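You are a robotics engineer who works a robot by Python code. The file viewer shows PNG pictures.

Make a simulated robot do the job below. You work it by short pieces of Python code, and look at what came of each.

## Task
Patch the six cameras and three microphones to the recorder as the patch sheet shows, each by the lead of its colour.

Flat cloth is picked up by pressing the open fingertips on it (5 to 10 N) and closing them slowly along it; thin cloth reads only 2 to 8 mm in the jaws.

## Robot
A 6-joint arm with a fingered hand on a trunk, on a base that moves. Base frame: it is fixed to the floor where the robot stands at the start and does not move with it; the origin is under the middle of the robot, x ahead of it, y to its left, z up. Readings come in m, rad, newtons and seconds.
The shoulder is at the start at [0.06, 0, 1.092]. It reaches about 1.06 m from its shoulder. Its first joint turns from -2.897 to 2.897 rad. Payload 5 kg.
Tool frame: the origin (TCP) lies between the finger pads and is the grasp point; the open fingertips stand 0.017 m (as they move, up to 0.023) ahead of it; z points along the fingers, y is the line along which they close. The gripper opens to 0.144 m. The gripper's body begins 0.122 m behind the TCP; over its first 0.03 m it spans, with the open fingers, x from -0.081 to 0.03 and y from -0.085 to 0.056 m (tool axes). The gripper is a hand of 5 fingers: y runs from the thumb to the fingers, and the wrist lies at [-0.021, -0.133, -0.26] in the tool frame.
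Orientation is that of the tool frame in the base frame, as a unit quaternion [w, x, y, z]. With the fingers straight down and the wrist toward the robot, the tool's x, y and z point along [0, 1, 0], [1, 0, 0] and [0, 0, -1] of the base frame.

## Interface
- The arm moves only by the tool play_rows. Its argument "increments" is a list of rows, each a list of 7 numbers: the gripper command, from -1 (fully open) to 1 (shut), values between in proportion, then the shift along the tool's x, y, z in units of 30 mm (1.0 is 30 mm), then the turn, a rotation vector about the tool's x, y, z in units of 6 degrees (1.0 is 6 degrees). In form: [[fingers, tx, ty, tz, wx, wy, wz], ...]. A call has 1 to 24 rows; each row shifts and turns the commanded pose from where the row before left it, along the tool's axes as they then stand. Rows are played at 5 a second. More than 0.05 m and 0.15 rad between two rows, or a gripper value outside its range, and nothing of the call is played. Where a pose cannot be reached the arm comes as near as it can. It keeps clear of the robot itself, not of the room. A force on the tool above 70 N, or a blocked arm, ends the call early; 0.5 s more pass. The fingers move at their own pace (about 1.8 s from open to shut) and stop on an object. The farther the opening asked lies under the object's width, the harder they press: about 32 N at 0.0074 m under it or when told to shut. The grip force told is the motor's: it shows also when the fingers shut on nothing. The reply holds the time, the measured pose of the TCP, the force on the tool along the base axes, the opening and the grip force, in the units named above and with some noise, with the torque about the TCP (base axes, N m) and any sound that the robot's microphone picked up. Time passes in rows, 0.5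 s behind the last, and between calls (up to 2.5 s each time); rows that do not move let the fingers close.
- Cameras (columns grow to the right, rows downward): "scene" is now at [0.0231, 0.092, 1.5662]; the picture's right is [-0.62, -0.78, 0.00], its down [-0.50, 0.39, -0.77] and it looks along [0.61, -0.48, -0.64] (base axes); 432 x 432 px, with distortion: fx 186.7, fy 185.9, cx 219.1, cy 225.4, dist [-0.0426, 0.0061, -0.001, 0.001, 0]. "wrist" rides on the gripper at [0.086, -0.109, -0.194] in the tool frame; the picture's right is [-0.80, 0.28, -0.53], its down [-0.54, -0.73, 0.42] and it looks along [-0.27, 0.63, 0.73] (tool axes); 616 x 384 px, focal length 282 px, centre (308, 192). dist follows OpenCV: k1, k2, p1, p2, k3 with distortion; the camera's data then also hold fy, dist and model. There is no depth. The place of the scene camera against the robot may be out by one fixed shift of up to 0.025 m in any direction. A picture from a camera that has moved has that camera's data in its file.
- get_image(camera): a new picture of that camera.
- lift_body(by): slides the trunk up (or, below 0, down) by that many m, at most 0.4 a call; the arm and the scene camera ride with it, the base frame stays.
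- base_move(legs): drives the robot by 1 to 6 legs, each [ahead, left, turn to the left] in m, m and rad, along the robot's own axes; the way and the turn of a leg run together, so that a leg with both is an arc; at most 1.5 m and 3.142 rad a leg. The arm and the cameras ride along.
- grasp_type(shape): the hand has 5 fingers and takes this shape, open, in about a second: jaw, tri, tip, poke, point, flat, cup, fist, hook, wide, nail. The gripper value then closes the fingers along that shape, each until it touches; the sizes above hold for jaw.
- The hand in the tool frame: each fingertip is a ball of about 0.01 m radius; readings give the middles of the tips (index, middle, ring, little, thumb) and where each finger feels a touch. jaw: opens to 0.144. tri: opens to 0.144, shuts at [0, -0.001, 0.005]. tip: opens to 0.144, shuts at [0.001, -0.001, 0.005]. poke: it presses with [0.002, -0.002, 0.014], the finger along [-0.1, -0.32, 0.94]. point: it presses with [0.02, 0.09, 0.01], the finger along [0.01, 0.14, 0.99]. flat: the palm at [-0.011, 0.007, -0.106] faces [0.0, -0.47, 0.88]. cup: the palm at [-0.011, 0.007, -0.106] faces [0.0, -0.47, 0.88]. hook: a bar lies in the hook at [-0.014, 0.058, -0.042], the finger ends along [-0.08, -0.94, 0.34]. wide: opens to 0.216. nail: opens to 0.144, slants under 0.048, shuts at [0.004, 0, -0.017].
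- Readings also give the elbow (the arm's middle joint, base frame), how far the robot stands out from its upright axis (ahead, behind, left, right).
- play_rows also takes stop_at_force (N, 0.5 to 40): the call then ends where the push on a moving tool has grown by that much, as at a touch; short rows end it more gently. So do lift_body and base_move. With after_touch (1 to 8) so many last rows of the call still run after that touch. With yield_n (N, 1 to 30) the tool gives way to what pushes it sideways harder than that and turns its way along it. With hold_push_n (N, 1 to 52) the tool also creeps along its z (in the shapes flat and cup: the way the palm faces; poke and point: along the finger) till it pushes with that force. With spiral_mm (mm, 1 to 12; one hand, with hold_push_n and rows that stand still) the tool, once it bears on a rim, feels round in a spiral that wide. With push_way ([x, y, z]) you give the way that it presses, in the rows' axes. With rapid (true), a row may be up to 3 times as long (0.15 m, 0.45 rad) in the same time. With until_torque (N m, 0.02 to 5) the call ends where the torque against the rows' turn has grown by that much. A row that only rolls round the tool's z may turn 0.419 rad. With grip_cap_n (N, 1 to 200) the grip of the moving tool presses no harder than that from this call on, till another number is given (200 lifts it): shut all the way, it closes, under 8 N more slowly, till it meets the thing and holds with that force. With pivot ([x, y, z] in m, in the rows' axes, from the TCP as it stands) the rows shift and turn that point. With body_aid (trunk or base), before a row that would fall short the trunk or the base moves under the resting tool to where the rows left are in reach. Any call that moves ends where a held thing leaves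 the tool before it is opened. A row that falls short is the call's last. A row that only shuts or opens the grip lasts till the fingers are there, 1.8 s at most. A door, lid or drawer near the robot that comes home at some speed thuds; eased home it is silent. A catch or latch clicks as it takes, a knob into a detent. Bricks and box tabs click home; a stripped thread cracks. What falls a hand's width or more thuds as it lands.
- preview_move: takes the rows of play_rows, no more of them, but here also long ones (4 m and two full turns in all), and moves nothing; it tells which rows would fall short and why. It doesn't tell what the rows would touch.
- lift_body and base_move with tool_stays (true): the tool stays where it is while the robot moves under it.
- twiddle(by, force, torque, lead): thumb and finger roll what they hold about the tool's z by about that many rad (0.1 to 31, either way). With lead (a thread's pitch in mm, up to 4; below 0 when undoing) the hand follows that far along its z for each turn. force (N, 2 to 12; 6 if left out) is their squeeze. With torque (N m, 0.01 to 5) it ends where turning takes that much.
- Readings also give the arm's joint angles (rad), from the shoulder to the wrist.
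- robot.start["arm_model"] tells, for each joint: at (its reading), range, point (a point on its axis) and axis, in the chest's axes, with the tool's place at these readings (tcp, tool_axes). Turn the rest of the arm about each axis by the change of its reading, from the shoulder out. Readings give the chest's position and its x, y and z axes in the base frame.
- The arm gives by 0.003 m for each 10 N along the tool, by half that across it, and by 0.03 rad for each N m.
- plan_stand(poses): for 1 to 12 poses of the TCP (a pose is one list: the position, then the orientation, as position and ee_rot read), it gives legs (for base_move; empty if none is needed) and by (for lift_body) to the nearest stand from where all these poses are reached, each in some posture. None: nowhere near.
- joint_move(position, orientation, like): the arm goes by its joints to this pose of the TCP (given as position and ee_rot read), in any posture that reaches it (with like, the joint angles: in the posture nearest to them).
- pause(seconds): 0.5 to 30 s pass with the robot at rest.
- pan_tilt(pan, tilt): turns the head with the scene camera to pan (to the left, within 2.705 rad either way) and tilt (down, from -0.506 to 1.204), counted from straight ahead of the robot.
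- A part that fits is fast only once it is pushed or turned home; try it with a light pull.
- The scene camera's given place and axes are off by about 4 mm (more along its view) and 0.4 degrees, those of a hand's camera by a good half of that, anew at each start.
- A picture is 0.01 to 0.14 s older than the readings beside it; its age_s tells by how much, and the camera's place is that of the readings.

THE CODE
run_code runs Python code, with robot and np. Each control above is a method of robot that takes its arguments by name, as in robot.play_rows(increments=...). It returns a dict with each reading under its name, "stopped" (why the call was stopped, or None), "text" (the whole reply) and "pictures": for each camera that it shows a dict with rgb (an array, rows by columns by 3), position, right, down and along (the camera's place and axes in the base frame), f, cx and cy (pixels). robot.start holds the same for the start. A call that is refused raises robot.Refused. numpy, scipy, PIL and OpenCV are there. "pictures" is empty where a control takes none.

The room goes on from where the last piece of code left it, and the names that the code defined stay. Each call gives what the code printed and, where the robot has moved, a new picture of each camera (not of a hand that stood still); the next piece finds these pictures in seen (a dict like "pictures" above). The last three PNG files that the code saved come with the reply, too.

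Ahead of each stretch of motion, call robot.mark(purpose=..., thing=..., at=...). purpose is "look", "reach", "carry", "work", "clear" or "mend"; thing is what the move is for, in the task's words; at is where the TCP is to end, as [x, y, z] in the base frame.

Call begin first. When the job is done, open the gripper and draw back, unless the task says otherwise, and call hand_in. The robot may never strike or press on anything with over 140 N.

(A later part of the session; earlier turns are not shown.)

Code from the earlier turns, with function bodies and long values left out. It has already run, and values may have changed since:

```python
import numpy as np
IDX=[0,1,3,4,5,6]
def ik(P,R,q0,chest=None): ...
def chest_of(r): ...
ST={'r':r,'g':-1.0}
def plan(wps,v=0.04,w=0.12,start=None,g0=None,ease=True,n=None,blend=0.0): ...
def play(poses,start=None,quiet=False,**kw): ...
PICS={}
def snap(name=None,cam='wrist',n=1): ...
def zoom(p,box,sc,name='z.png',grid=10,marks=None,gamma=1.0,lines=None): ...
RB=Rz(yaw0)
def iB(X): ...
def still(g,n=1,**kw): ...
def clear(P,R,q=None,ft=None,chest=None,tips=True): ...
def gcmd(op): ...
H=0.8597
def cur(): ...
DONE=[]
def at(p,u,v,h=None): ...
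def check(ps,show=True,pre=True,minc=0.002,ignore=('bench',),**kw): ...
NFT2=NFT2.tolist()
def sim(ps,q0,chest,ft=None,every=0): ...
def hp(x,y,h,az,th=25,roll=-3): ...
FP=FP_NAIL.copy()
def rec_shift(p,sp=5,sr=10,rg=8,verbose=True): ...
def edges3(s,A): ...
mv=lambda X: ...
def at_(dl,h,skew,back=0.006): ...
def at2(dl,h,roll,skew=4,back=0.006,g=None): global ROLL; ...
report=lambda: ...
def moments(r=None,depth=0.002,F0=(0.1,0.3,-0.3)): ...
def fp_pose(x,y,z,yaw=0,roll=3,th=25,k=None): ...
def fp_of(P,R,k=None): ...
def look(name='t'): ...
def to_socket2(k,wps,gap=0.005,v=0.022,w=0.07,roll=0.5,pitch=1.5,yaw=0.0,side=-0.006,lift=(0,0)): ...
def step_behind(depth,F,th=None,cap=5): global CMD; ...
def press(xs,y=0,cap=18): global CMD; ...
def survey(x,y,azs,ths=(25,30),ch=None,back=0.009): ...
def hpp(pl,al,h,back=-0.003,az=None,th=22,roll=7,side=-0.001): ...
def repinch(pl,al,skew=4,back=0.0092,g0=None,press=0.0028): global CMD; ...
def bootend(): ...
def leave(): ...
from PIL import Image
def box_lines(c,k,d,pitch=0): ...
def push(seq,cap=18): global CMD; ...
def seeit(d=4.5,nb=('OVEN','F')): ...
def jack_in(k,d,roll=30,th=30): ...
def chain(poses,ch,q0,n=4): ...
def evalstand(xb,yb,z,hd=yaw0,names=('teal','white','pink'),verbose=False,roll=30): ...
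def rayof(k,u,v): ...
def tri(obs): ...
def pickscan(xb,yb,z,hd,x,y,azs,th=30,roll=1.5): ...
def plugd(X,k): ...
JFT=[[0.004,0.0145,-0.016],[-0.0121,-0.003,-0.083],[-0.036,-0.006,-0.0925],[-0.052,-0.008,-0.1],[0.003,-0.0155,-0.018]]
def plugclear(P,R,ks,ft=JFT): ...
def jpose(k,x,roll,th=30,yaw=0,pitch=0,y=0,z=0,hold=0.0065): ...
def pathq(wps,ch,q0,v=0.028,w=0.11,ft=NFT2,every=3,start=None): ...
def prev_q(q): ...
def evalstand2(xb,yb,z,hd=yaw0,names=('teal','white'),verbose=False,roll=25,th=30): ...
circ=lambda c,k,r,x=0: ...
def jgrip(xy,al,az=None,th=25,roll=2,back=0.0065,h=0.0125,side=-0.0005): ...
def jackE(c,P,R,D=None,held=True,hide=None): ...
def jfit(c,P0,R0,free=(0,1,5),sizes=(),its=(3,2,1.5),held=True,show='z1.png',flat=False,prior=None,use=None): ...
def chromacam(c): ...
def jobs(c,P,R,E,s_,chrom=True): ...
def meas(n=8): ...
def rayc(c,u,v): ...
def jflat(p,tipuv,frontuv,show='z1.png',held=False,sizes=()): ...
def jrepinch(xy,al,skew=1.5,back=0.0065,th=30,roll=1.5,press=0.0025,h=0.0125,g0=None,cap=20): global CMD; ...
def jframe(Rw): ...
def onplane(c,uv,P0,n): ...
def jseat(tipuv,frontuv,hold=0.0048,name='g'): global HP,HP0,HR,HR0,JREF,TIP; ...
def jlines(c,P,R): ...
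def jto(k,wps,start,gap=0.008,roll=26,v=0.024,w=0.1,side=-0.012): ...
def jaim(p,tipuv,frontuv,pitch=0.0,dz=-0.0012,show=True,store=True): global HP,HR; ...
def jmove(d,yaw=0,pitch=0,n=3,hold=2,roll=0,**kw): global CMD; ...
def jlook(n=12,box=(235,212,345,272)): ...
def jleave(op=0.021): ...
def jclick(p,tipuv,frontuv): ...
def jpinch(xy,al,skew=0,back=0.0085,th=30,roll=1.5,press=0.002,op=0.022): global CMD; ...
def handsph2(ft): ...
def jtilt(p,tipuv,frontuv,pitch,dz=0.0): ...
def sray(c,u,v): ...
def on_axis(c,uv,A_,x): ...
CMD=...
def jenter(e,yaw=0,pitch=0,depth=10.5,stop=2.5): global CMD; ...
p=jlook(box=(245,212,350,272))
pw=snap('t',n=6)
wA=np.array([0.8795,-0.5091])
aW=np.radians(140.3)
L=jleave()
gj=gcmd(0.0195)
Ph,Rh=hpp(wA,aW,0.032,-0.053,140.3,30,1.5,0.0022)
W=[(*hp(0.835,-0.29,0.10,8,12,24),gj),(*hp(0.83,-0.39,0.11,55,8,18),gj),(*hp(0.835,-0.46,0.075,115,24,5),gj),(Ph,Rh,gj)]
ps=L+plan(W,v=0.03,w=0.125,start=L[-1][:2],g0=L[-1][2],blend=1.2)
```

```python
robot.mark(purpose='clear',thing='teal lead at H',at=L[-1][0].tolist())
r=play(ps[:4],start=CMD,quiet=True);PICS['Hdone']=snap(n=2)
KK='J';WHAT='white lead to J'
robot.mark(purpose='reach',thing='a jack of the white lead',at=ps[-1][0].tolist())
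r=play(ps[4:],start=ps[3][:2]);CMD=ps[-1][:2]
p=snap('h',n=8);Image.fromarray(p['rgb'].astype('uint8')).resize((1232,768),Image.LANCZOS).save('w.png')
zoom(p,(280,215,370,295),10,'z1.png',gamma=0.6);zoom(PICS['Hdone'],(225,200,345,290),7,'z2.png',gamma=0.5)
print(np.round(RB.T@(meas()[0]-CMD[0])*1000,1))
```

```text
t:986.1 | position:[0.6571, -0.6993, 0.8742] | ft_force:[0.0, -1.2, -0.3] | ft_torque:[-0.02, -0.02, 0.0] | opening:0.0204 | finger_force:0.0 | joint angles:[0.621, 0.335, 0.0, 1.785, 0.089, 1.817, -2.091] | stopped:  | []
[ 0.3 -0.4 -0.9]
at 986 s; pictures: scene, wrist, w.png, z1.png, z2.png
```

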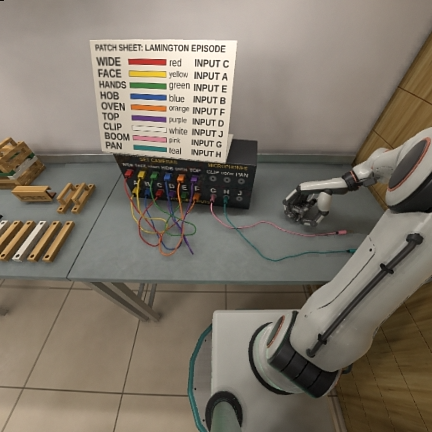

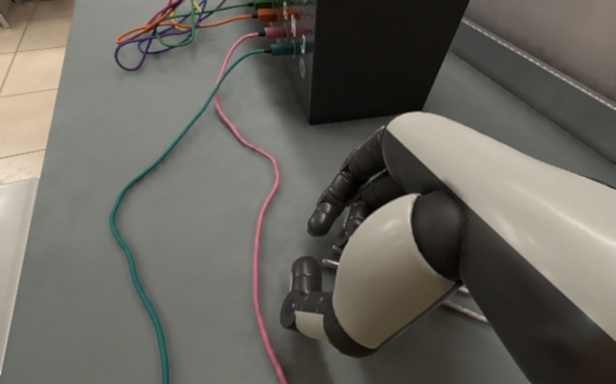

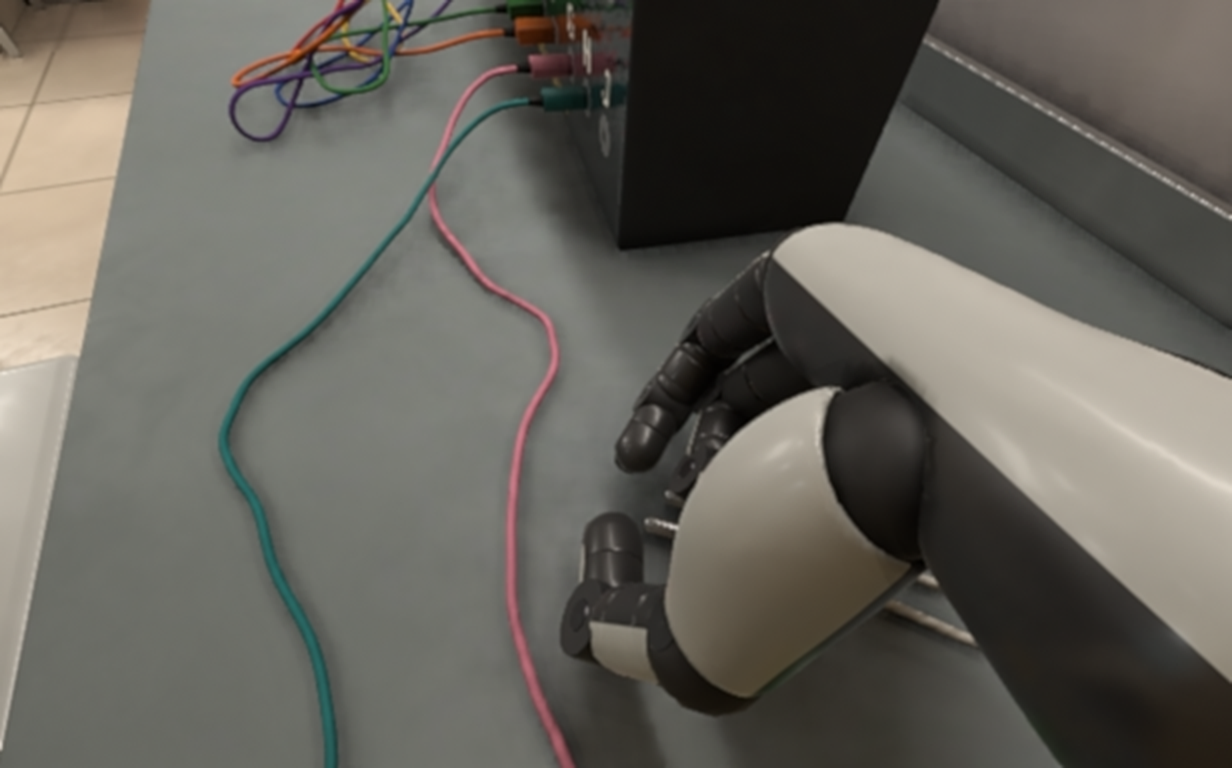

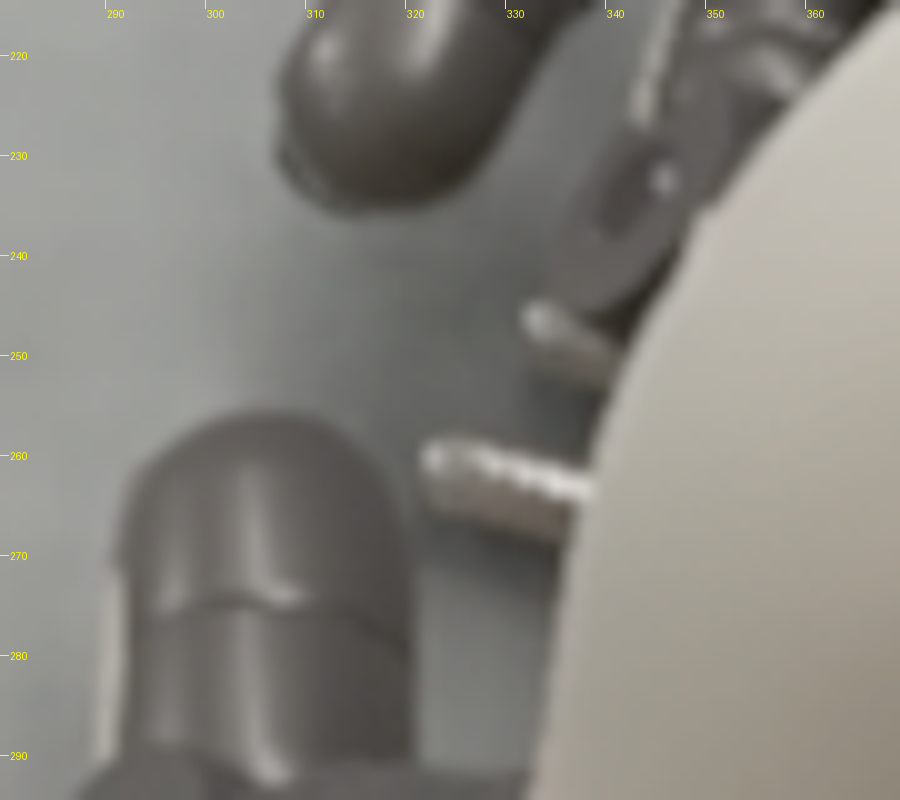

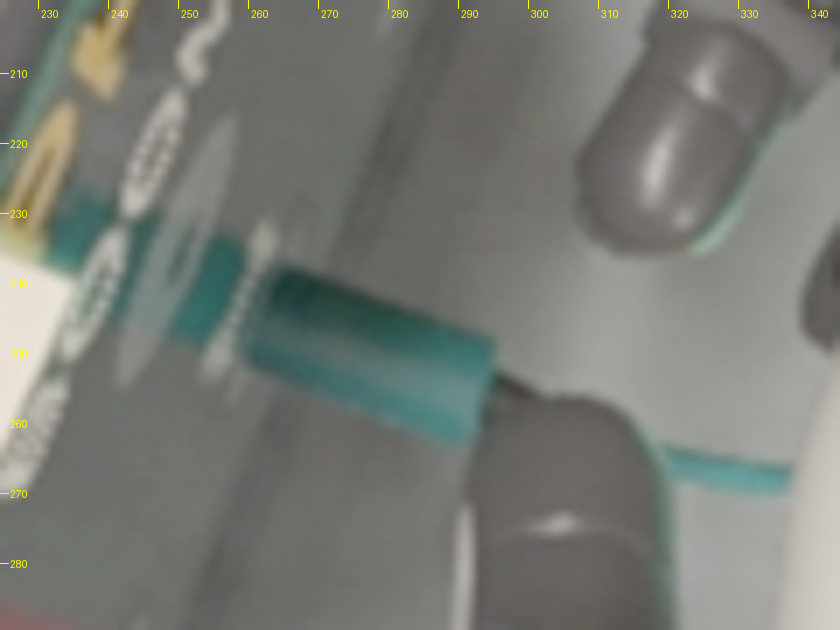

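```python
tA=at(p,321.5,261.5,0.0065)[:2];tB=at(p,331.5,247.3,0.0065)[:2];u=np.array([np.cos(aW),np.sin(aW)]);l=np.array([-u[1],u[0]])
CMD=meas();f=iB(CMD[0]+CMD[1]@FP)
ft=np.array(ST['r']['fingertips']);I_=iB(CMD[0]+CMD[1]@ft[0]);T_=iB(CMD[0]+CMD[1]@ft[4])
for nm,X in (('tipA',tA),('tipB',tB),('index',I_[:2]),('thumb',T_[:2])): print(nm,np.round([(X-f[:2])@u*1000,(X-f[:2])@l*1000],1))
wA=tA-u*0.0435;print(wA,f[2]-H)
side=0.0028
S=[hpp(wA,aW,h,b,140.3,30,1.5,side) for h,b in ((0.026,-0.053),(0.018,-0.053),(0.0138,-0.051),(0.0132,-0.046),(0.0132,-0.037),(0.0132,-0.027),(0.0132,-0.017),(0.0132,-0.007),(0.0132,0.002),(0.0132,0.0075),(0.0132,0.0085))]
ps=[(P,R,gj) for P,R in S]
robot.mark(purpose='reach',thing='a jack of the white lead, pushing its twin back',at=ps[-1][0].tolist())
r=play(ps,start=CMD,stop_at_force=7);CMD=ps[-1][:2] if not r['stopped'] else meas()
p=snap('h',n=8);zoom(p,(235,195,365,290),8,'z1.png',gamma=0.7);print(np.round(iB(meas()[0]+cur()[1]@FP)-[0,0,H],4))
```

```text
tipA [-8.8  0.4]
tipB [-13.7 -14.9]
index [  1.3 -20.4]
thumb [-0.8 22.2]
[ 0.8776026  -0.51106351] 0.031095180035065062
t:989.6 | position:[0.6874, -0.7522, 0.8568] | ft_force:[-0.3, 0.1, 0.1] | ft_torque:[0.01, 0.01, 0.0] | opening:0.0197 | finger_force:0.1 | joint angles:[0.635, 0.511, 0.0, 1.571, 0.058, 1.869, -2.101] | stopped:  | []
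[ 0.8829 -0.5196  0.0126]
at 990 s; pictures: scene, wrist, z1.png
```

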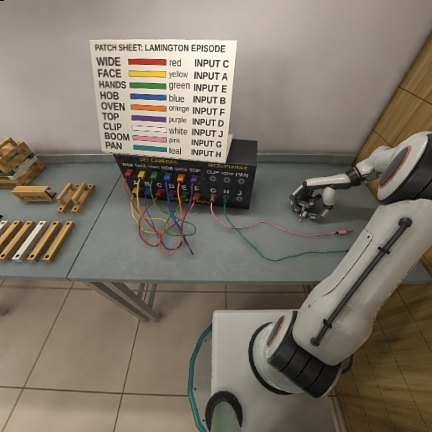

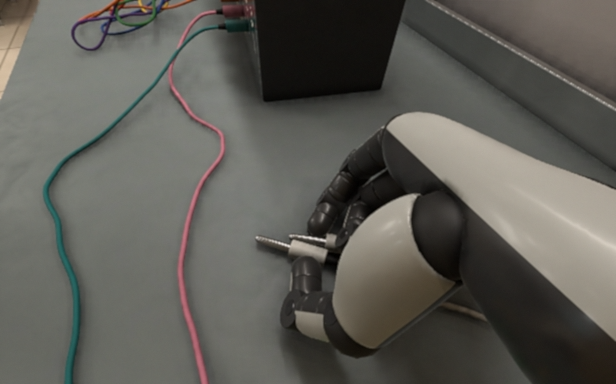

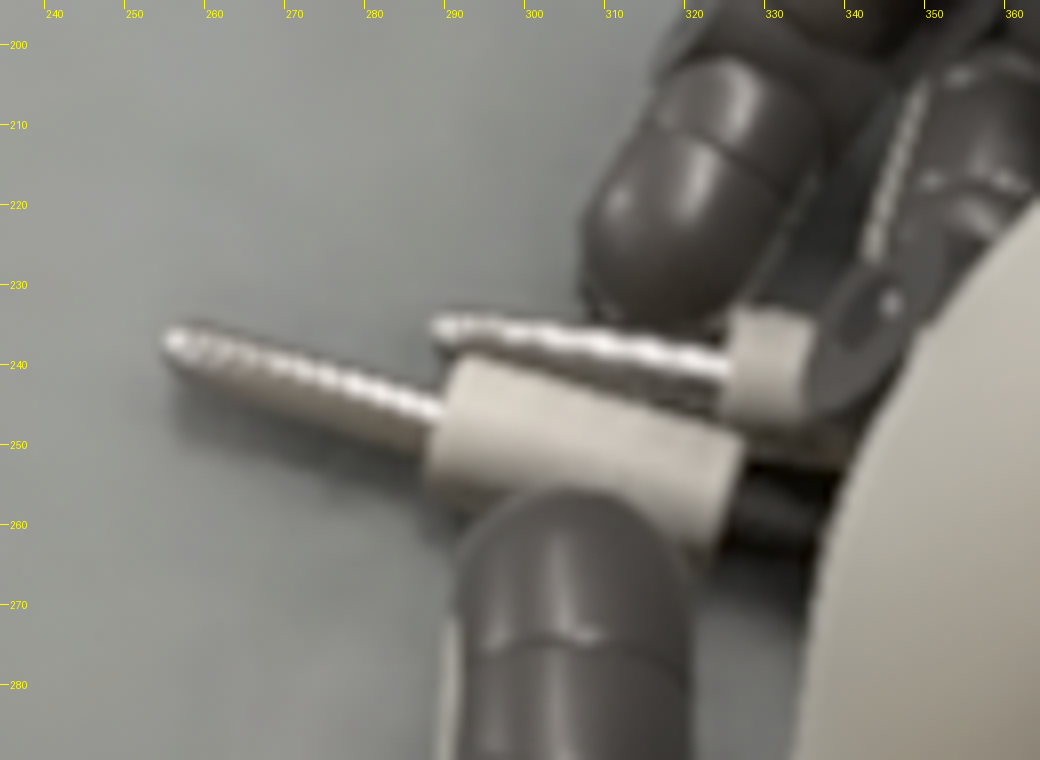

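```python
xy,al=jclick(p,(254.8,237.5),(289.3,247));xyB,alB=jclick(p,(288.5,235.8),(325,241.3))
CMD=meas();f=iB(CMD[0]+CMD[1]@FP);d=f[:2]-xy;u=np.array([np.cos(al),np.sin(al)]);l=np.array([-u[1],u[0]]);b0=-d@u;s0=d@l;print(b0,s0)
S=[hpp(xy,al,0.0128,b0+db,140.3,30,1.5,s0+ds) for db,ds in ((0.005,0.0003),(0.014,0.0005),(0.024,0.001),(0.033,0.002),(0.04,0.0025),(0.042,0.0025))]
S+=[hpp(xy,al,0.0135,b,np.degrees(al)-0.5,30,1.5,s) for b,s in ((0.04,0.0),(0.028,-0.001),(0.016,-0.001),(0.0095,-0.0005),(0.0085,-0.0005))]
ps=[(P,R,gj) for P,R in S]
r=play(ps,start=CMD,stop_at_force=7);CMD=ps[-1][:2] if not r['stopped'] else meas()
p=snap('h',n=8);zoom(p,(235,195,365,290),8,'z1.png',gamma=0.7);print(np.round(iB(meas()[0]+cur()[1]@FP)-[0,0,H],4))
```

```text
jack [ 0.8778 -0.5216] 141.5 pin 28.8
jack [ 0.9072 -0.5258] 148.8 pin 29.7
0.00271608826678303 -0.0047753472841234445
t:993.3 | position:[0.6867, -0.7604, 0.8562] | ft_force:[-0.1, 0.3, -0.1] | ft_torque:[0.01, -0.02, -0.02] | opening:0.0196 | finger_force:0.0 | joint angles:[0.642, 0.527, 0.0, 1.545, 0.045, 1.888, -2.121] | stopped:  | []
[ 0.886  -0.5259  0.0143]
at 993 s; pictures: scene, wrist, z1.png
```

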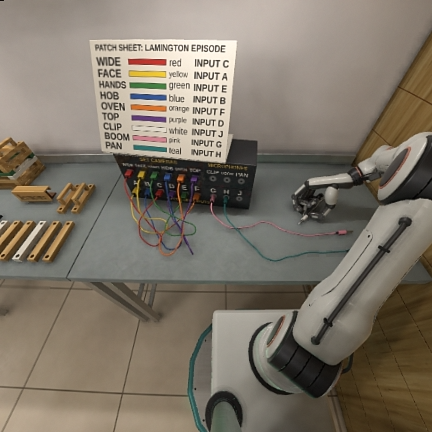

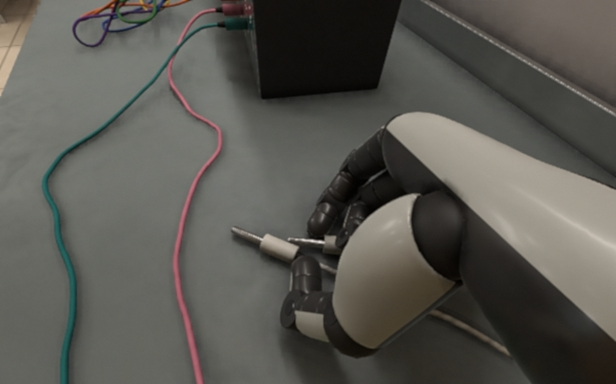

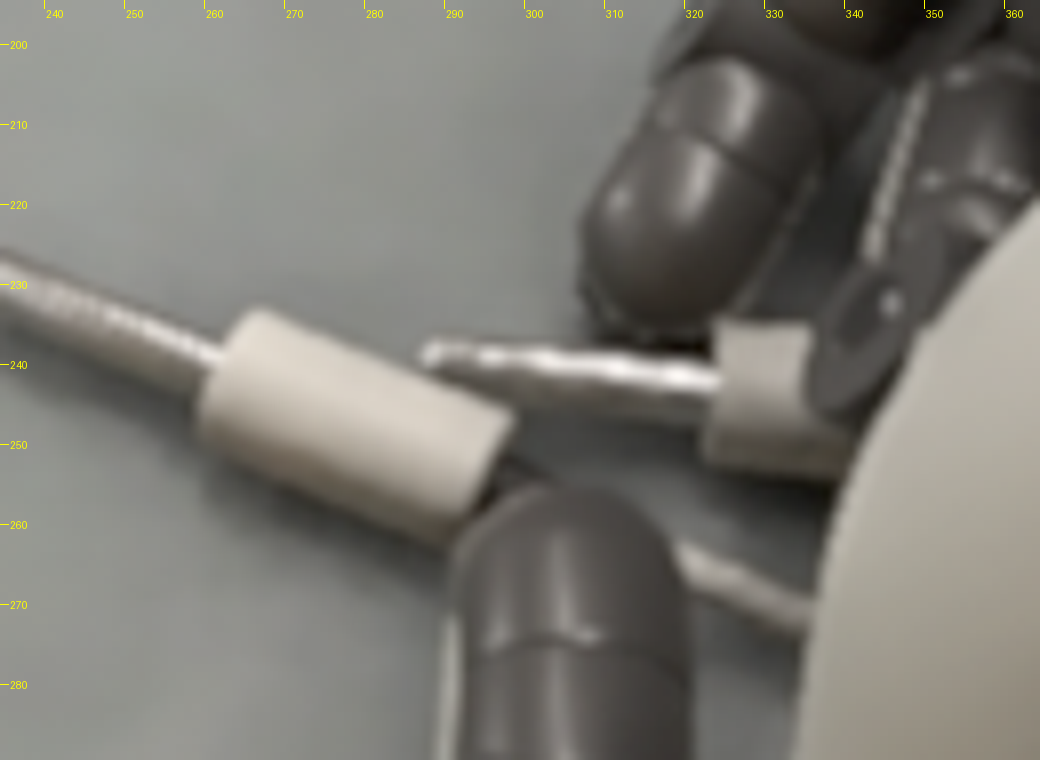

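```python
xy,al=jclick(p,(231.3,228.3),(261.5,240.8));xyB,alB=jclick(p,(287,239.2),(323.5,243.3))
u=np.array([np.cos(al),np.sin(al)]);l=np.array([-u[1],u[0]]);tB=xyB+0.0435*np.array([np.cos(alB),np.sin(alB)]);print('twin tip',np.round([(tB-xy)@u*1000,(tB-xy)@l*1000],1))
CMD=meas();f=iB(CMD[0]+CMD[1]@FP);d=f[:2]-xy;b0=-d@u;s0=d@l;print(b0,s0);az=np.degrees(al)+3
S=[hpp(xy,al,0.0135,b0+(-0.006-b0)*k,140.5+(az-140.5)*k,30,1.5,s0+(-0.001-s0)*k**2) for k in (0.2,0.5,0.8,1,1)]
ps=[(P,R,gj) for P,R in S]
robot.mark(purpose='reach',thing='a jack of the white lead',at=ps[-1][0].tolist())
r=play(ps,start=CMD,stop_at_force=7);CMD=ps[-1][:2] if not r['stopped'] else meas()
p=snap('h',n=8);zoom(p,(245,195,375,290),8,'z1.png',gamma=0.7);print(np.round(iB(meas()[0]+cur()[1]@FP)-[0,0,H],4))
```

```text
jack [ 0.8614 -0.5152] 134.8 pin 27.8
jack [ 0.9098 -0.5313] 152.0 pin 29.6
twin tip [ -3.9 -10.1]
0.024859697401282854 -0.009950765866360803
t:995.3 | position:[0.6645, -0.7374, 0.8566] | ft_force:[0.4, -0.9, 1.4] | ft_torque:[-0.03, -0.07, 0.01] | opening:0.0196 | finger_force:0.1 | joint angles:[0.661, 0.428, 0.0, 1.696, 0.094, 1.808, -2.093] | stopped:  | ['touch: [[-0.0031, 0.0133, -0.007], -, [-0.0444, 0.0176, -0.0426], -, -]']
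[ 0.8553 -0.5104  0.0128]
at 995 s; pictures: scene, wrist, z1.png
```

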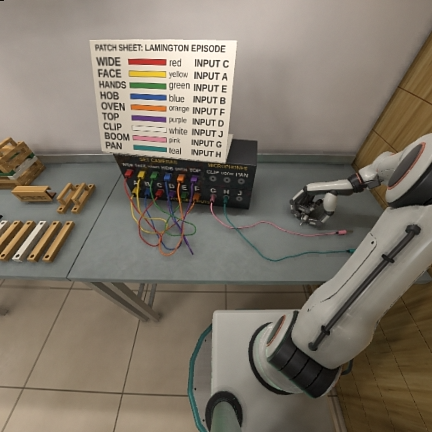

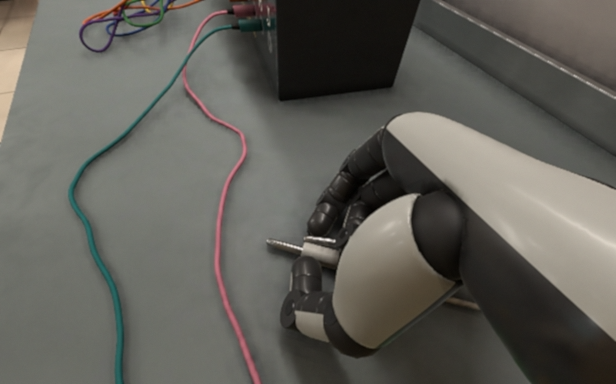

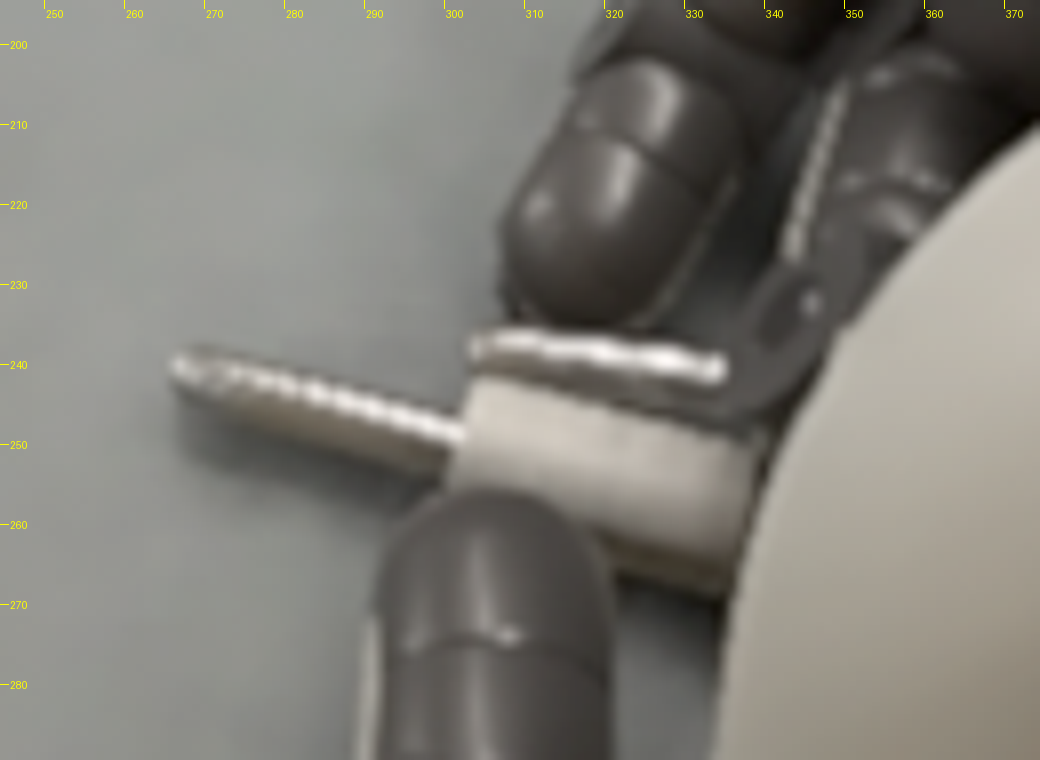

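```python
xy,al=jclick(p,(265.8,240.8),(302,250))
u=np.array([np.cos(al),np.sin(al)]);l=np.array([-u[1],u[0]])
CMD=meas();f=iB(CMD[0]+CMD[1]@FP);d=f[:2]-xy;b0=-d@u;s0=d@l;print(b0,s0);az=np.degrees(al)
S=[hpp(xy,al,h,b,az,th,1.5,s) for h,b,th,s in ((0.014,b0,25,s0),(0.014,b0-0.003,20,s0*0.7),(0.0138,-0.02,19,s0*0.3),(0.013,-0.028,19,-0.0005),(0.0118,-0.03,19,-0.0005),(0.011,-0.03,19,-0.0005))]
ps=[(P,R,gj) for P,R in S]
robot.mark(purpose='mend',thing='white jack: draw it away from its twin by the pin',at=ps[-1][0].tolist())
r=play(ps,start=CMD,stop_at_force=9,grip_cap_n=10);CMD=ps[-1][:2] if not r['stopped'] else meas()
if not r['stopped']: r=still(1.0,3)
p=snap('g',n=8);zoom(p,(245,195,375,290),8,'z1.png',gamma=0.7);print(np.round(iB(meas()[0]+cur()[1]@FP)-[0,0,H],4))
```

```text
jack [ 0.8584 -0.518 ] 140.6 pin 29.7
-0.007201428835524828 -0.0039471787058509246
t:997.1 | position:[0.6494, -0.7209, 0.8537] | ft_force:[0.4, 0.4, 1.8] | ft_torque:[-0.01, -0.01, 0.04] | opening:0.0211 | finger_force:0.0 | joint angles:[0.653, 0.255, 0.0, 1.883, 0.171, 1.616, -2.155] | stopped:  | ['touch: [-, -, -, -, [-0.003, -0.0123, -0.0073]]']
t:998.6 | position:[0.6492, -0.7211, 0.8535] | ft_force:[0.8, -0.7, 1.1] | mean force:[0.03, 0.02, 1.11] | ft_torque:[-0.03, 0.01, 0.0] | opening:0.0013 | finger_force:7.3 | joint angles:[0.653, 0.257, 0.0, 1.883, 0.171, 1.616, -2.155] | stopped:  | ['touch: [[0.0027, 0.0016, -0.0101], -, -, -, [0.0024, -0.0047, -0.0108]]']
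[ 0.8364 -0.4988  0.0113]
at 999 s; pictures: scene, wrist, z1.png
```

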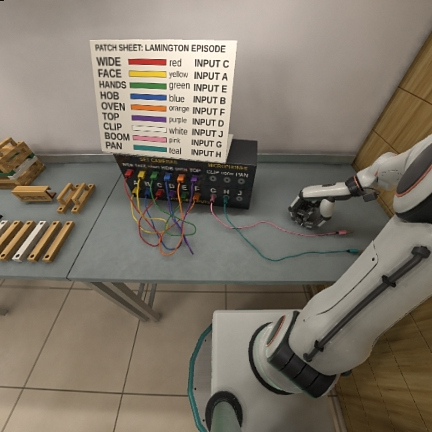

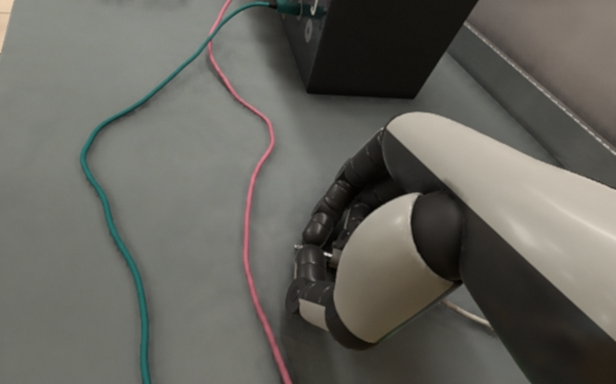

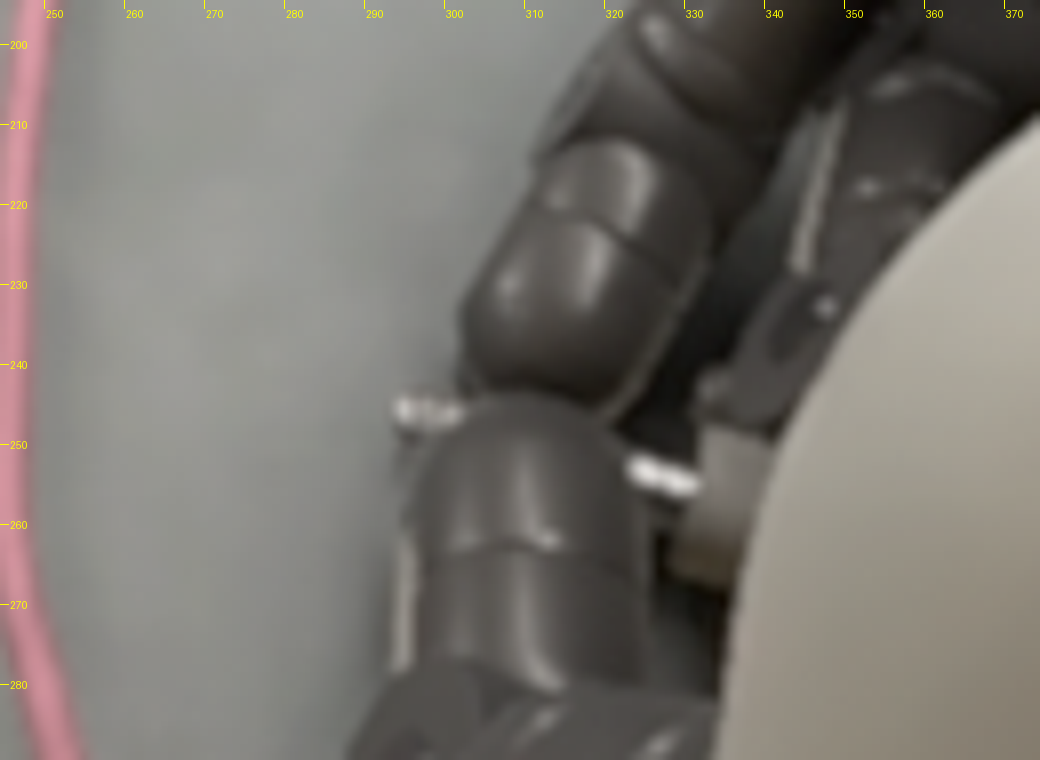

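```python
CMD=meas();f=iB(CMD[0]+CMD[1]@FP)-[0,0,H];print(f)
W=[(*hp(0.824,-0.484,0.016,133,19,1.5),1),(*hp(0.822,-0.452,0.017,115,19,1.5),1),(*hp(0.834,-0.408,0.0135,103,19,1.5),1)]
ps=[(CMD[0]+[0,0,0.002],CMD[1],1)]+plan(W,v=0.014,w=0.08,start=(CMD[0]+[0,0,0.002],CMD[1]),g0=1,blend=1.0)
g2=gcmd(0.022)
ps+=[(*hp(0.834,-0.408,0.0135,104,20,1.5),gcmd(0.012)),(*hp(0.834,-0.409,0.018,106,22,1.5),g2),(*hp(0.838,-0.42,0.026,110,24,1.5),g2),(*hp(0.844,-0.436,0.028,113,25,1.5),g2),(*hp(0.846,-0.442,0.027,114,25,1.5),g2)]
if check(ps,ft=JFT):
    r=play(ps,start=CMD);CMD=ps[-1][:2] if not r['stopped'] else meas()
p=snap('h',n=8);zoom(p,(235,195,365,290),8,'z1.png',gamma=0.7);print(np.round(iB(meas()[0]+cur()[1]@FP)-[0,0,H],4))
```

```text
[ 0.83642441 -0.49876141  0.0112836 ]
17 rows; ikerr 0.0 max dq 0.12 end q [ 0.63  0.06  2.12  0.46  1.33 -1.7 ] {'bench': (0.002, 0)}
t:1002.5 | position:[0.676, -0.6667, 0.8715] | ft_force:[0.2, -0.9, 0.7] | ft_torque:[0.02, 0.02, 0.03] | opening:0.0221 | finger_force:0.1 | joint angles:[0.627, 0.056, 0.0, 2.122, 0.464, 1.333, -1.698] | stopped:  | []
[ 0.8439 -0.4405  0.0286]
at 1003 s; pictures: scene, wrist, z1.png
```

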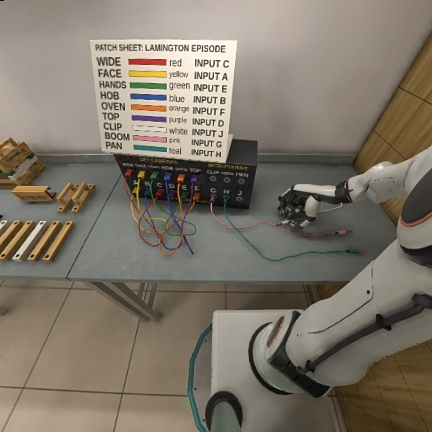

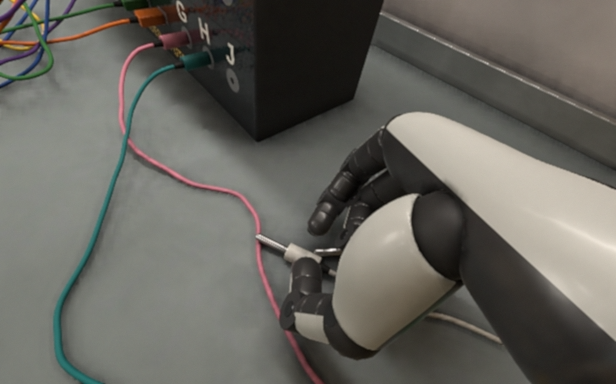

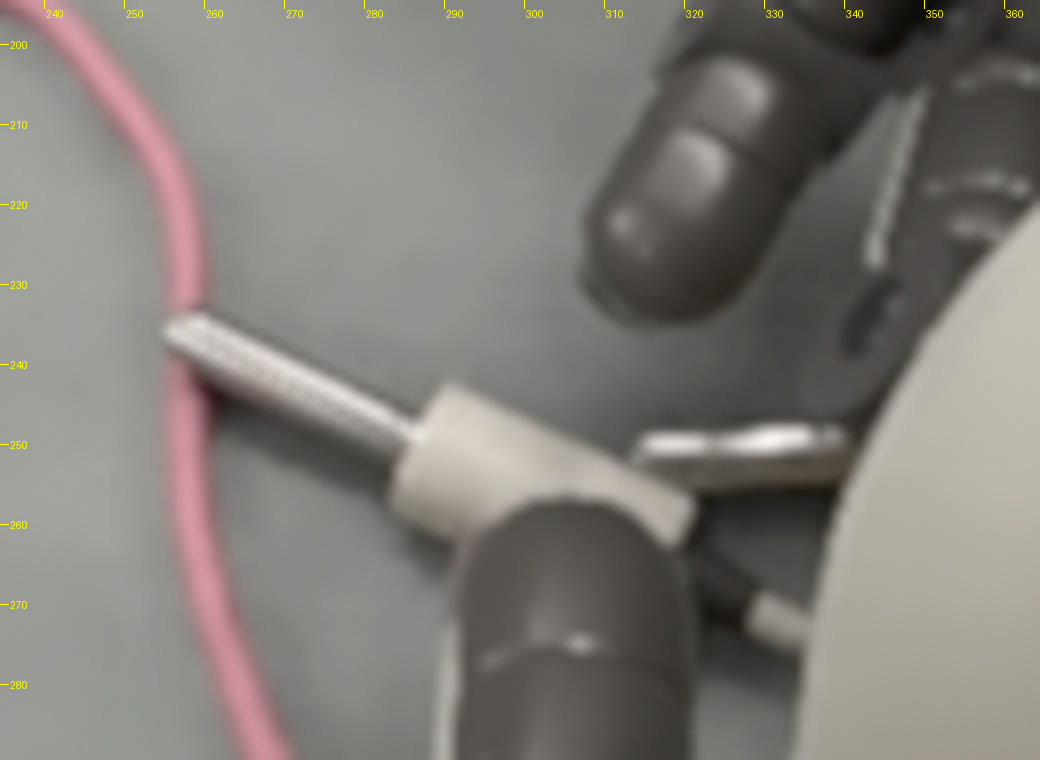

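```python
p=snap('h',n=8);zoom(p,(215,195,385,300),7,'z1.png',gamma=0.8)
from PIL import Image
Image.fromarray(np.clip(p['rgb'],0,255).astype(np.uint8)).resize((1232,768),Image.LANCZOS).save('z2.png')
```

```text
at 1003 s; pictures: z1.png, z2.png
```

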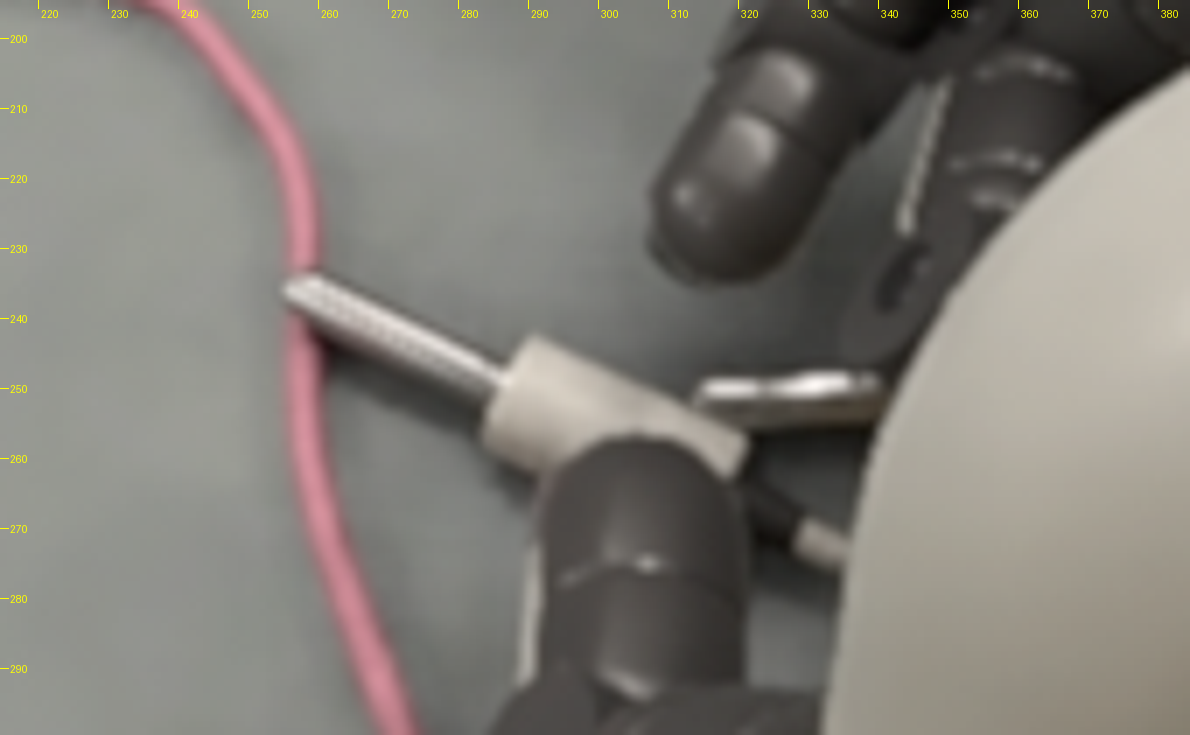

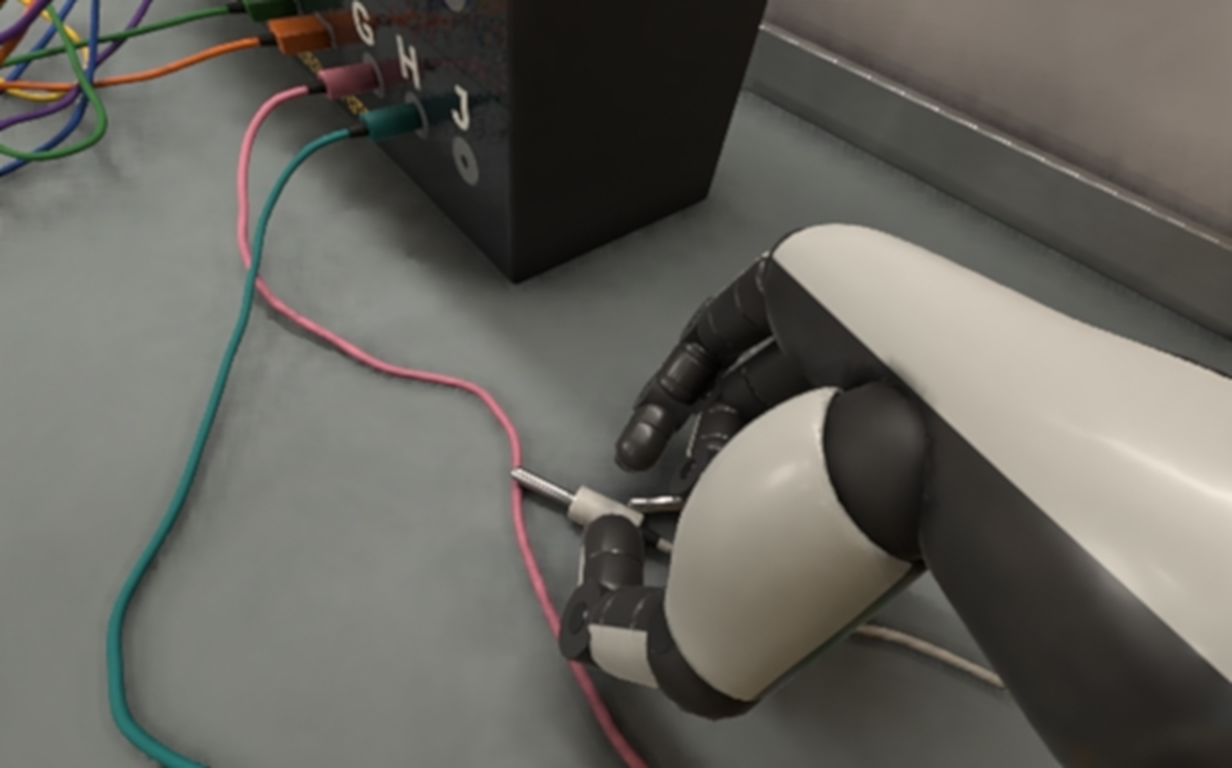

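```python
xy,al=jclick(p,(255.3,235.3),(287,250.3))
hh=0.0065
for nm,uv in dict(tip=(255.3,235.3),front=(287,250.3),rear=(319,263.5),Btip=(313.5,251.5),Bpin=(340,251.8)).items():
    X=at(p,*uv,hh);u=np.array([np.cos(al),np.sin(al)]);n=np.array([-u[1],u[0]]);d=X[:2]-xy
    print(nm,np.round(X[:2],4),np.round([d@u*1000,d@n*1000],1))
print(ST['r']['fingertips'],ST['r']['opening'])
```

```text
jack [ 0.8391 -0.4382] 107.2 pin 30.0
tip [ 0.8257 -0.395 ] [45.2 -0. ]
front [ 0.8346 -0.4237] [15.2 -0. ]
rear [ 0.8445 -0.4505] [-13.4  -1.5]
Btip [ 0.8494 -0.4403] [-5.1 -9.3]
Bpin [ 0.8653 -0.4569] [-25.6 -19.5]
[[0.0043, 0.0207, -0.0165], [-0.0115, -0.0052, -0.0684], [-0.0351, -0.0108, -0.0811], [-0.0522, -0.0113, -0.0875], [0.0028, -0.0226, -0.0184]] 0.0221
at 1003 s; pictures: none, as the robot has not moved
```

```python
ch=chest_of(ST['r']);q0=np.array(ST['r']['joint angles'])
for th in (22,25,28):
  for roll in (15,25):
    for x in (-21,-14,-10):
        P,R=jpose('J',x,roll,th=th,hold=0.005);q,e=ik(P,R,q0,ch)
        print(th,roll,x,round(e,4),np.round(q[IDX],2),{k:round(v*1000) for k,v in clear(P,R,q,ft=JFT).items() if v<0.03},plugclear(P,R,['H','G']))
Pg,Rg=jgrip(xy,al,np.degrees(al)+2,th=25,roll=1.5,back=-0.0045,h=0.0125)
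S=handsph2(NFT2);X=Pg+S[:,:3]@Rg.T
u=np.array([np.cos(al),np.sin(al)]);n=np.array([-u[1],u[0]])
for x_,s in zip(X,S):
    b=iB(x_);d=b[:2]-xy
    if b[2]-H-s[3]<0.022: print(np.round([d@u*1000,d@n*1000,(b[2]-H-s[3])*1000,s[3]*1000],1))
```

```text
22 15 -21 0.0 [-0.47 -0.08  2.11 -0.96  1.38  2.22] {'rec': 10, 'sheet': 27} {'H': (7, 16), 'G': (49, 55)}
22 15 -14 0.0 [-0.46 -0.07  2.09 -0.95  1.37  2.21] {'rec': 3, 'sheet': 21} {'H': (7, 20), 'G': (49, 56)}
22 15 -10 0.0 [-0.46 -0.06  2.08 -0.95  1.37  2.21] {'rec': -1, 'sheet': 18} {'H': (7, 22), 'G': (49, 57)}
22 25 -21 0.0 [-0.38 -0.16  2.16 -0.76  1.21  2.17] {'rec': 10} {'H': (14, 22), 'G': (54, 61)}
22 25 -14 0.0 [-0.37 -0.14  2.15 -0.75  1.2   2.16] {'rec': 3} {'H': (14, 25), 'G': (54, 62)}
22 25 -10 0.0 [-0.36 -0.13  2.14 -0.75  1.2   2.16] {'rec': -1, 'sheet': 29} {'H': (14, 27), 'G': (54, 63)}
25 15 -21 0.0 [-0.49 -0.1   2.14 -0.99  1.35  2.31] {'rec': 10} {'H': (7, 16), 'G': (49, 54)}
25 15 -14 0.0 [-0.48 -0.08  2.13 -0.99  1.34  2.3 ] {'rec': 3} {'H': (7, 19), 'G': (49, 55)}
25 15 -10 0.0 [-0.48 -0.08  2.12 -0.99  1.34  2.29] {'rec': -1, 'sheet': 27} {'H': (7, 22), 'G': (49, 56)}
25 25 -21 0.0 [-0.4  -0.18  2.2  -0.79  1.18  2.26] {'rec': 10} {'H': (13, 22), 'G': (54, 60)}
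25 25 -14 0.0 [-0.39 -0.16  2.18 -0.79  1.17  2.25] {'rec': 3} {'H': (13, 25), 'G': (54, 62)}
25 25 -10 0.0 [-0.38 -0.15  2.17 -0.79  1.17  2.25] {'rec': -1} {'H': (13, 27), 'G': (54, 63)}
28 15 -21 0.0 [-0.52 -0.11  2.17 -1.02  1.32  2.39] {'rec': 10} {'H': (7, 15), 'G': (48, 54)}
28 15 -14 0.0 [-0.5  -0.1   2.16 -1.02  1.31  2.38] {'rec': 3} {'H': (7, 19), 'G': (48, 55)}
28 15 -10 0.0 [-0.5  -0.09  2.15 -1.02  1.31  2.38] {'rec': -1} {'H': (7, 22), 'G': (48, 56)}
28 25 -21 0.0 [-0.42 -0.19  2.23 -0.83  1.15  2.36] {'rec': 10} {'H': (13, 22), 'G': (54, 60)}
28 25 -14 0.0 [-0.41 -0.18  2.21 -0.83  1.14  2.35] {'rec': 3} {'H': (13, 25), 'G': (54, 62)}
28 25 -10 0.0 [-0.41 -0.17  2.2  -0.83  1.14  2.34] {'rec': -1} {'H': (13, 27), 'G': (54, 63)}
[  5.9 -26.5   1.6  10. ]
[  2.4 -36.7  11.9  10.7]
[-19.1  -6.2  16.7  11. ]
[-19.1  -6.2  16.7  11. ]
[-19.3 -26.2  15.8  11. ]
[-19.5 -46.2  14.9  11. ]
[-19.5 -46.2  14.9  11. ]
[-45.1  -7.2  17.9  11. ]
[-45.1  -7.2  17.9  11. ]
[-45.7 -27.2  16.7  11. ]
[-46.3 -47.2  15.6  11. ]
[-46.3 -47.2  15.6  11. ]
[-69.4 -28.1  20.1  11. ]
[-73.5 -48.2  17.3  11. ]
[-73.5 -48.2  17.3  11. ]
[ 2.4 24.4  2.6 11. ]
[-1.9 39.  10.8 12.5]
[-6.3 53.6 19.  14. ]
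[-6.3 53.6 19.  14. ]
[-0.9 45.2  7.  12.5]
[  4.9 -45.6   4.3  10.5]
at 1003 s; pictures: none, as the robot has not moved
```

```python
for uv in [(257.7,225),(257.8,245),(258.8,260),(263,280),(271,299),(279,314),(296,347),(318,382)]:
    X=at(p,*uv,0.0022);d=X[:2]-xy;print(uv,np.round(X[:2],4),np.round([d@u*1000,d@n*1000],1))
```

```text
(257.7, 225) [ 0.8356 -0.3873] [ 49.6 -11.8]
(257.8, 245) [ 0.8224 -0.4015] [39.9  5. ]
(258.8, 260) [ 0.8138 -0.4119] [32.5 16.4]
(263, 280) [ 0.8047 -0.4264] [21.4 29.4]
(271, 299) [ 0.7987 -0.4413] [ 9.  39.5]
(279, 314) [ 0.7952 -0.4533] [-1.4 46.4]
(296, 347) [ 0.7876 -0.4772] [-22.   60.7]
(318, 382) [ 0.7822 -0.5019] [-44.   73.1]
at 1003 s; pictures: none, as the robot has not moved
```

```python
robot.mark(purpose='reach',thing='a jack of the white lead',at=jgrip(xy,al,np.degrees(al)+3,th=25,back=-0.004)[0].tolist())
ok=jrepinch(xy,al,skew=3,back=-0.004,th=25,cap=20);print(ok,ST['r']['opening'],ST['r']['touch'])
```

```text
[ -5.5   6.3 -16.1] [ 0.63  0.02  2.2   0.53  1.25 -1.67] {'bench': 0.002}
stopped in row 6: the force on the tool changed by as much as was asked; the commanded pose now lies on the row's line, as far along as the tool got [-0.4, 0.5, 0.9] [None, None, [-0.0485, 0.0339, -0.0401], None, None] [ 0.8408 -0.4349  0.0139]
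False 0.0177 [None, None, [-0.0485, 0.0339, -0.0401], None, None]
at 1004 s; pictures: scene, wrist
```

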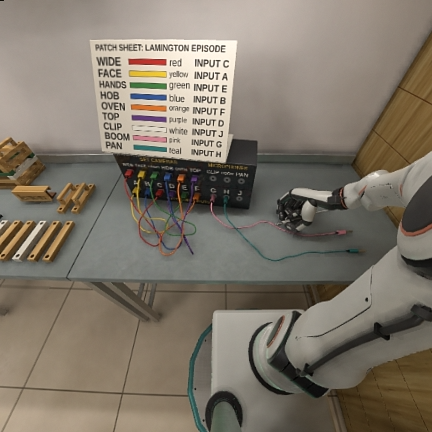

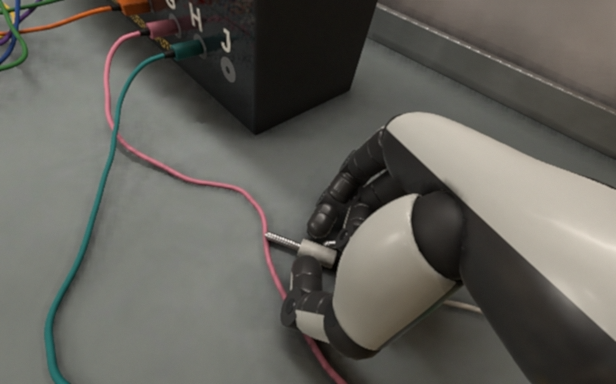

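```python
p=snap('h',n=8);zoom(p,(235,205,345,290),9,'z1.png',gamma=0.8)
print(ST['r']['fingertips'])
P,R=cur();print(np.round(iB(P+R@np.array([-0.0485,0.0339,-0.0401]))-[0,0,H],4))
for th in (18,20):
  for roll in (25,):
    for x in (-21,-10):
        P,R=jpose('J',x,roll,th=th,hold=0.005);q,e=ik(P,R,q0,ch)
        print(th,roll,x,round(e,4),np.round(q[IDX],2),{k:round(v*1000) for k,v in clear(P,R,q,ft=JFT).items() if v<0.03},plugclear(P,R,['H','G']))
```

```text
[[0.0037, 0.0194, -0.0163], [-0.0122, -0.006, -0.0672], [-0.0354, -0.0094, -0.0774], [-0.0522, -0.0113, -0.0875], [0.0029, -0.0209, -0.0179]]
[ 0.8928 -0.4758  0.0134]
18 25 -21 0.0 [-0.35 -0.13  2.12 -0.72  1.26  2.05] {'rec': 10, 'sheet': 26} {'H': (14, 22), 'G': (55, 61)}
18 25 -10 0.0 [-0.34 -0.11  2.09 -0.72  1.25  2.04] {'rec': -1, 'sheet': 18} {'H': (14, 28), 'G': (55, 64)}
20 25 -21 0.0 [-0.36 -0.15  2.14 -0.74  1.23  2.11] {'rec': 10} {'H': (14, 22), 'G': (54, 61)}
20 25 -10 0.0 [-0.35 -0.12  2.12 -0.73  1.23  2.1 ] {'rec': -1, 'sheet': 24} {'H': (14, 28), 'G': (54, 63)}
at 1004 s; pictures: z1.png
```

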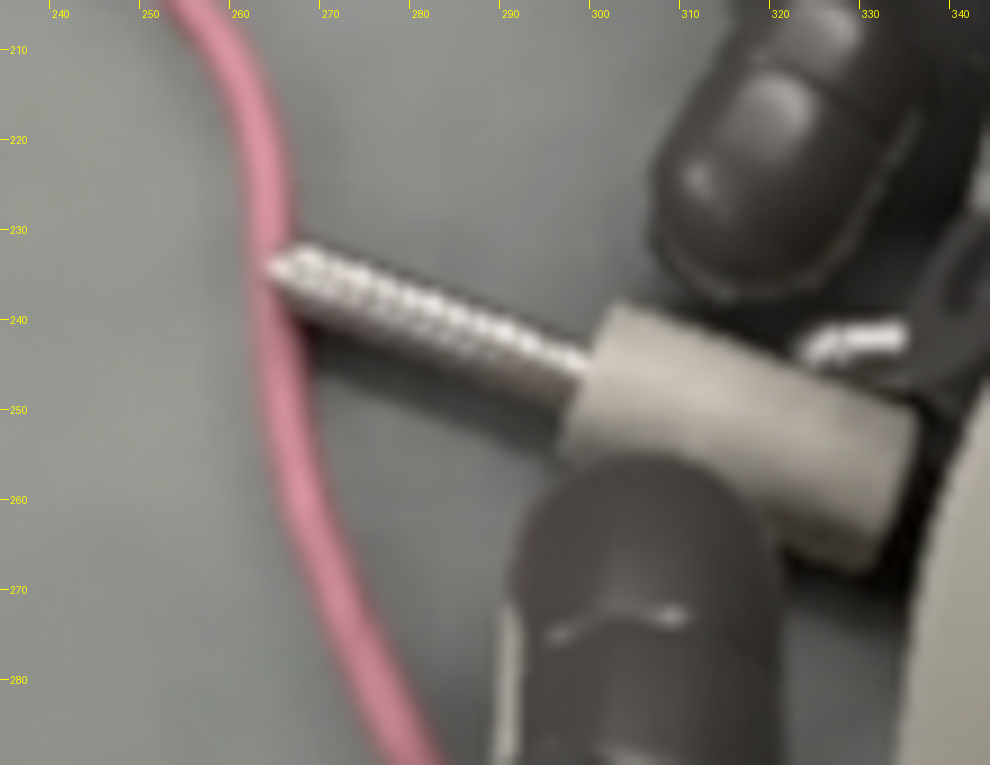

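```python
xy,al=jclick(p,(264.3,234),(299.5,247))
ok=jrepinch(xy,al,skew=3,back=-0.0035,th=18,cap=20);print(ok,ST['r']['opening'],ST['r']['touch'])
```

```text
jack [ 0.8403 -0.4413] 109.5 pin 29.8
[-1.1 -2.7 -1.4] [ 0.59 -0.03  2.22  0.52  1.16 -1.68] {'bench': 0.002}
None [-0.3, 0.0, 3.5] [[-0.0019, 0.0131, -0.007], None, None, None, [-0.0017, -0.0124, -0.0067]] [ 0.8397 -0.4373  0.0116]
t:1007.0 | position:[0.6729, -0.6653, 0.8526] | ft_force:[-0.3, -0.6, 2.0] | mean force:[-0.36, -0.07, 2.65] | ft_torque:[-0.02, -0.01, -0.04] | opening:0.0082 | finger_force:11.8 | joint angles:[0.593, -0.021, 0.0, 2.22, 0.525, 1.157, -1.677] | stopped:  | ['touch: [[0.0027, 0.007, -0.0149], -, -, -, [0.0035, -0.0074, -0.0158]]']
[0.0052, 0.0132, -0.0162] [0.0033, -0.0149, -0.018]
[ 0.8393 -0.439   0.0112]
True 0.0082 [[0.0027, 0.007, -0.0149], None, None, None, [0.0035, -0.0074, -0.0158]]
at 1007 s; pictures: scene, wrist, z1.png
```

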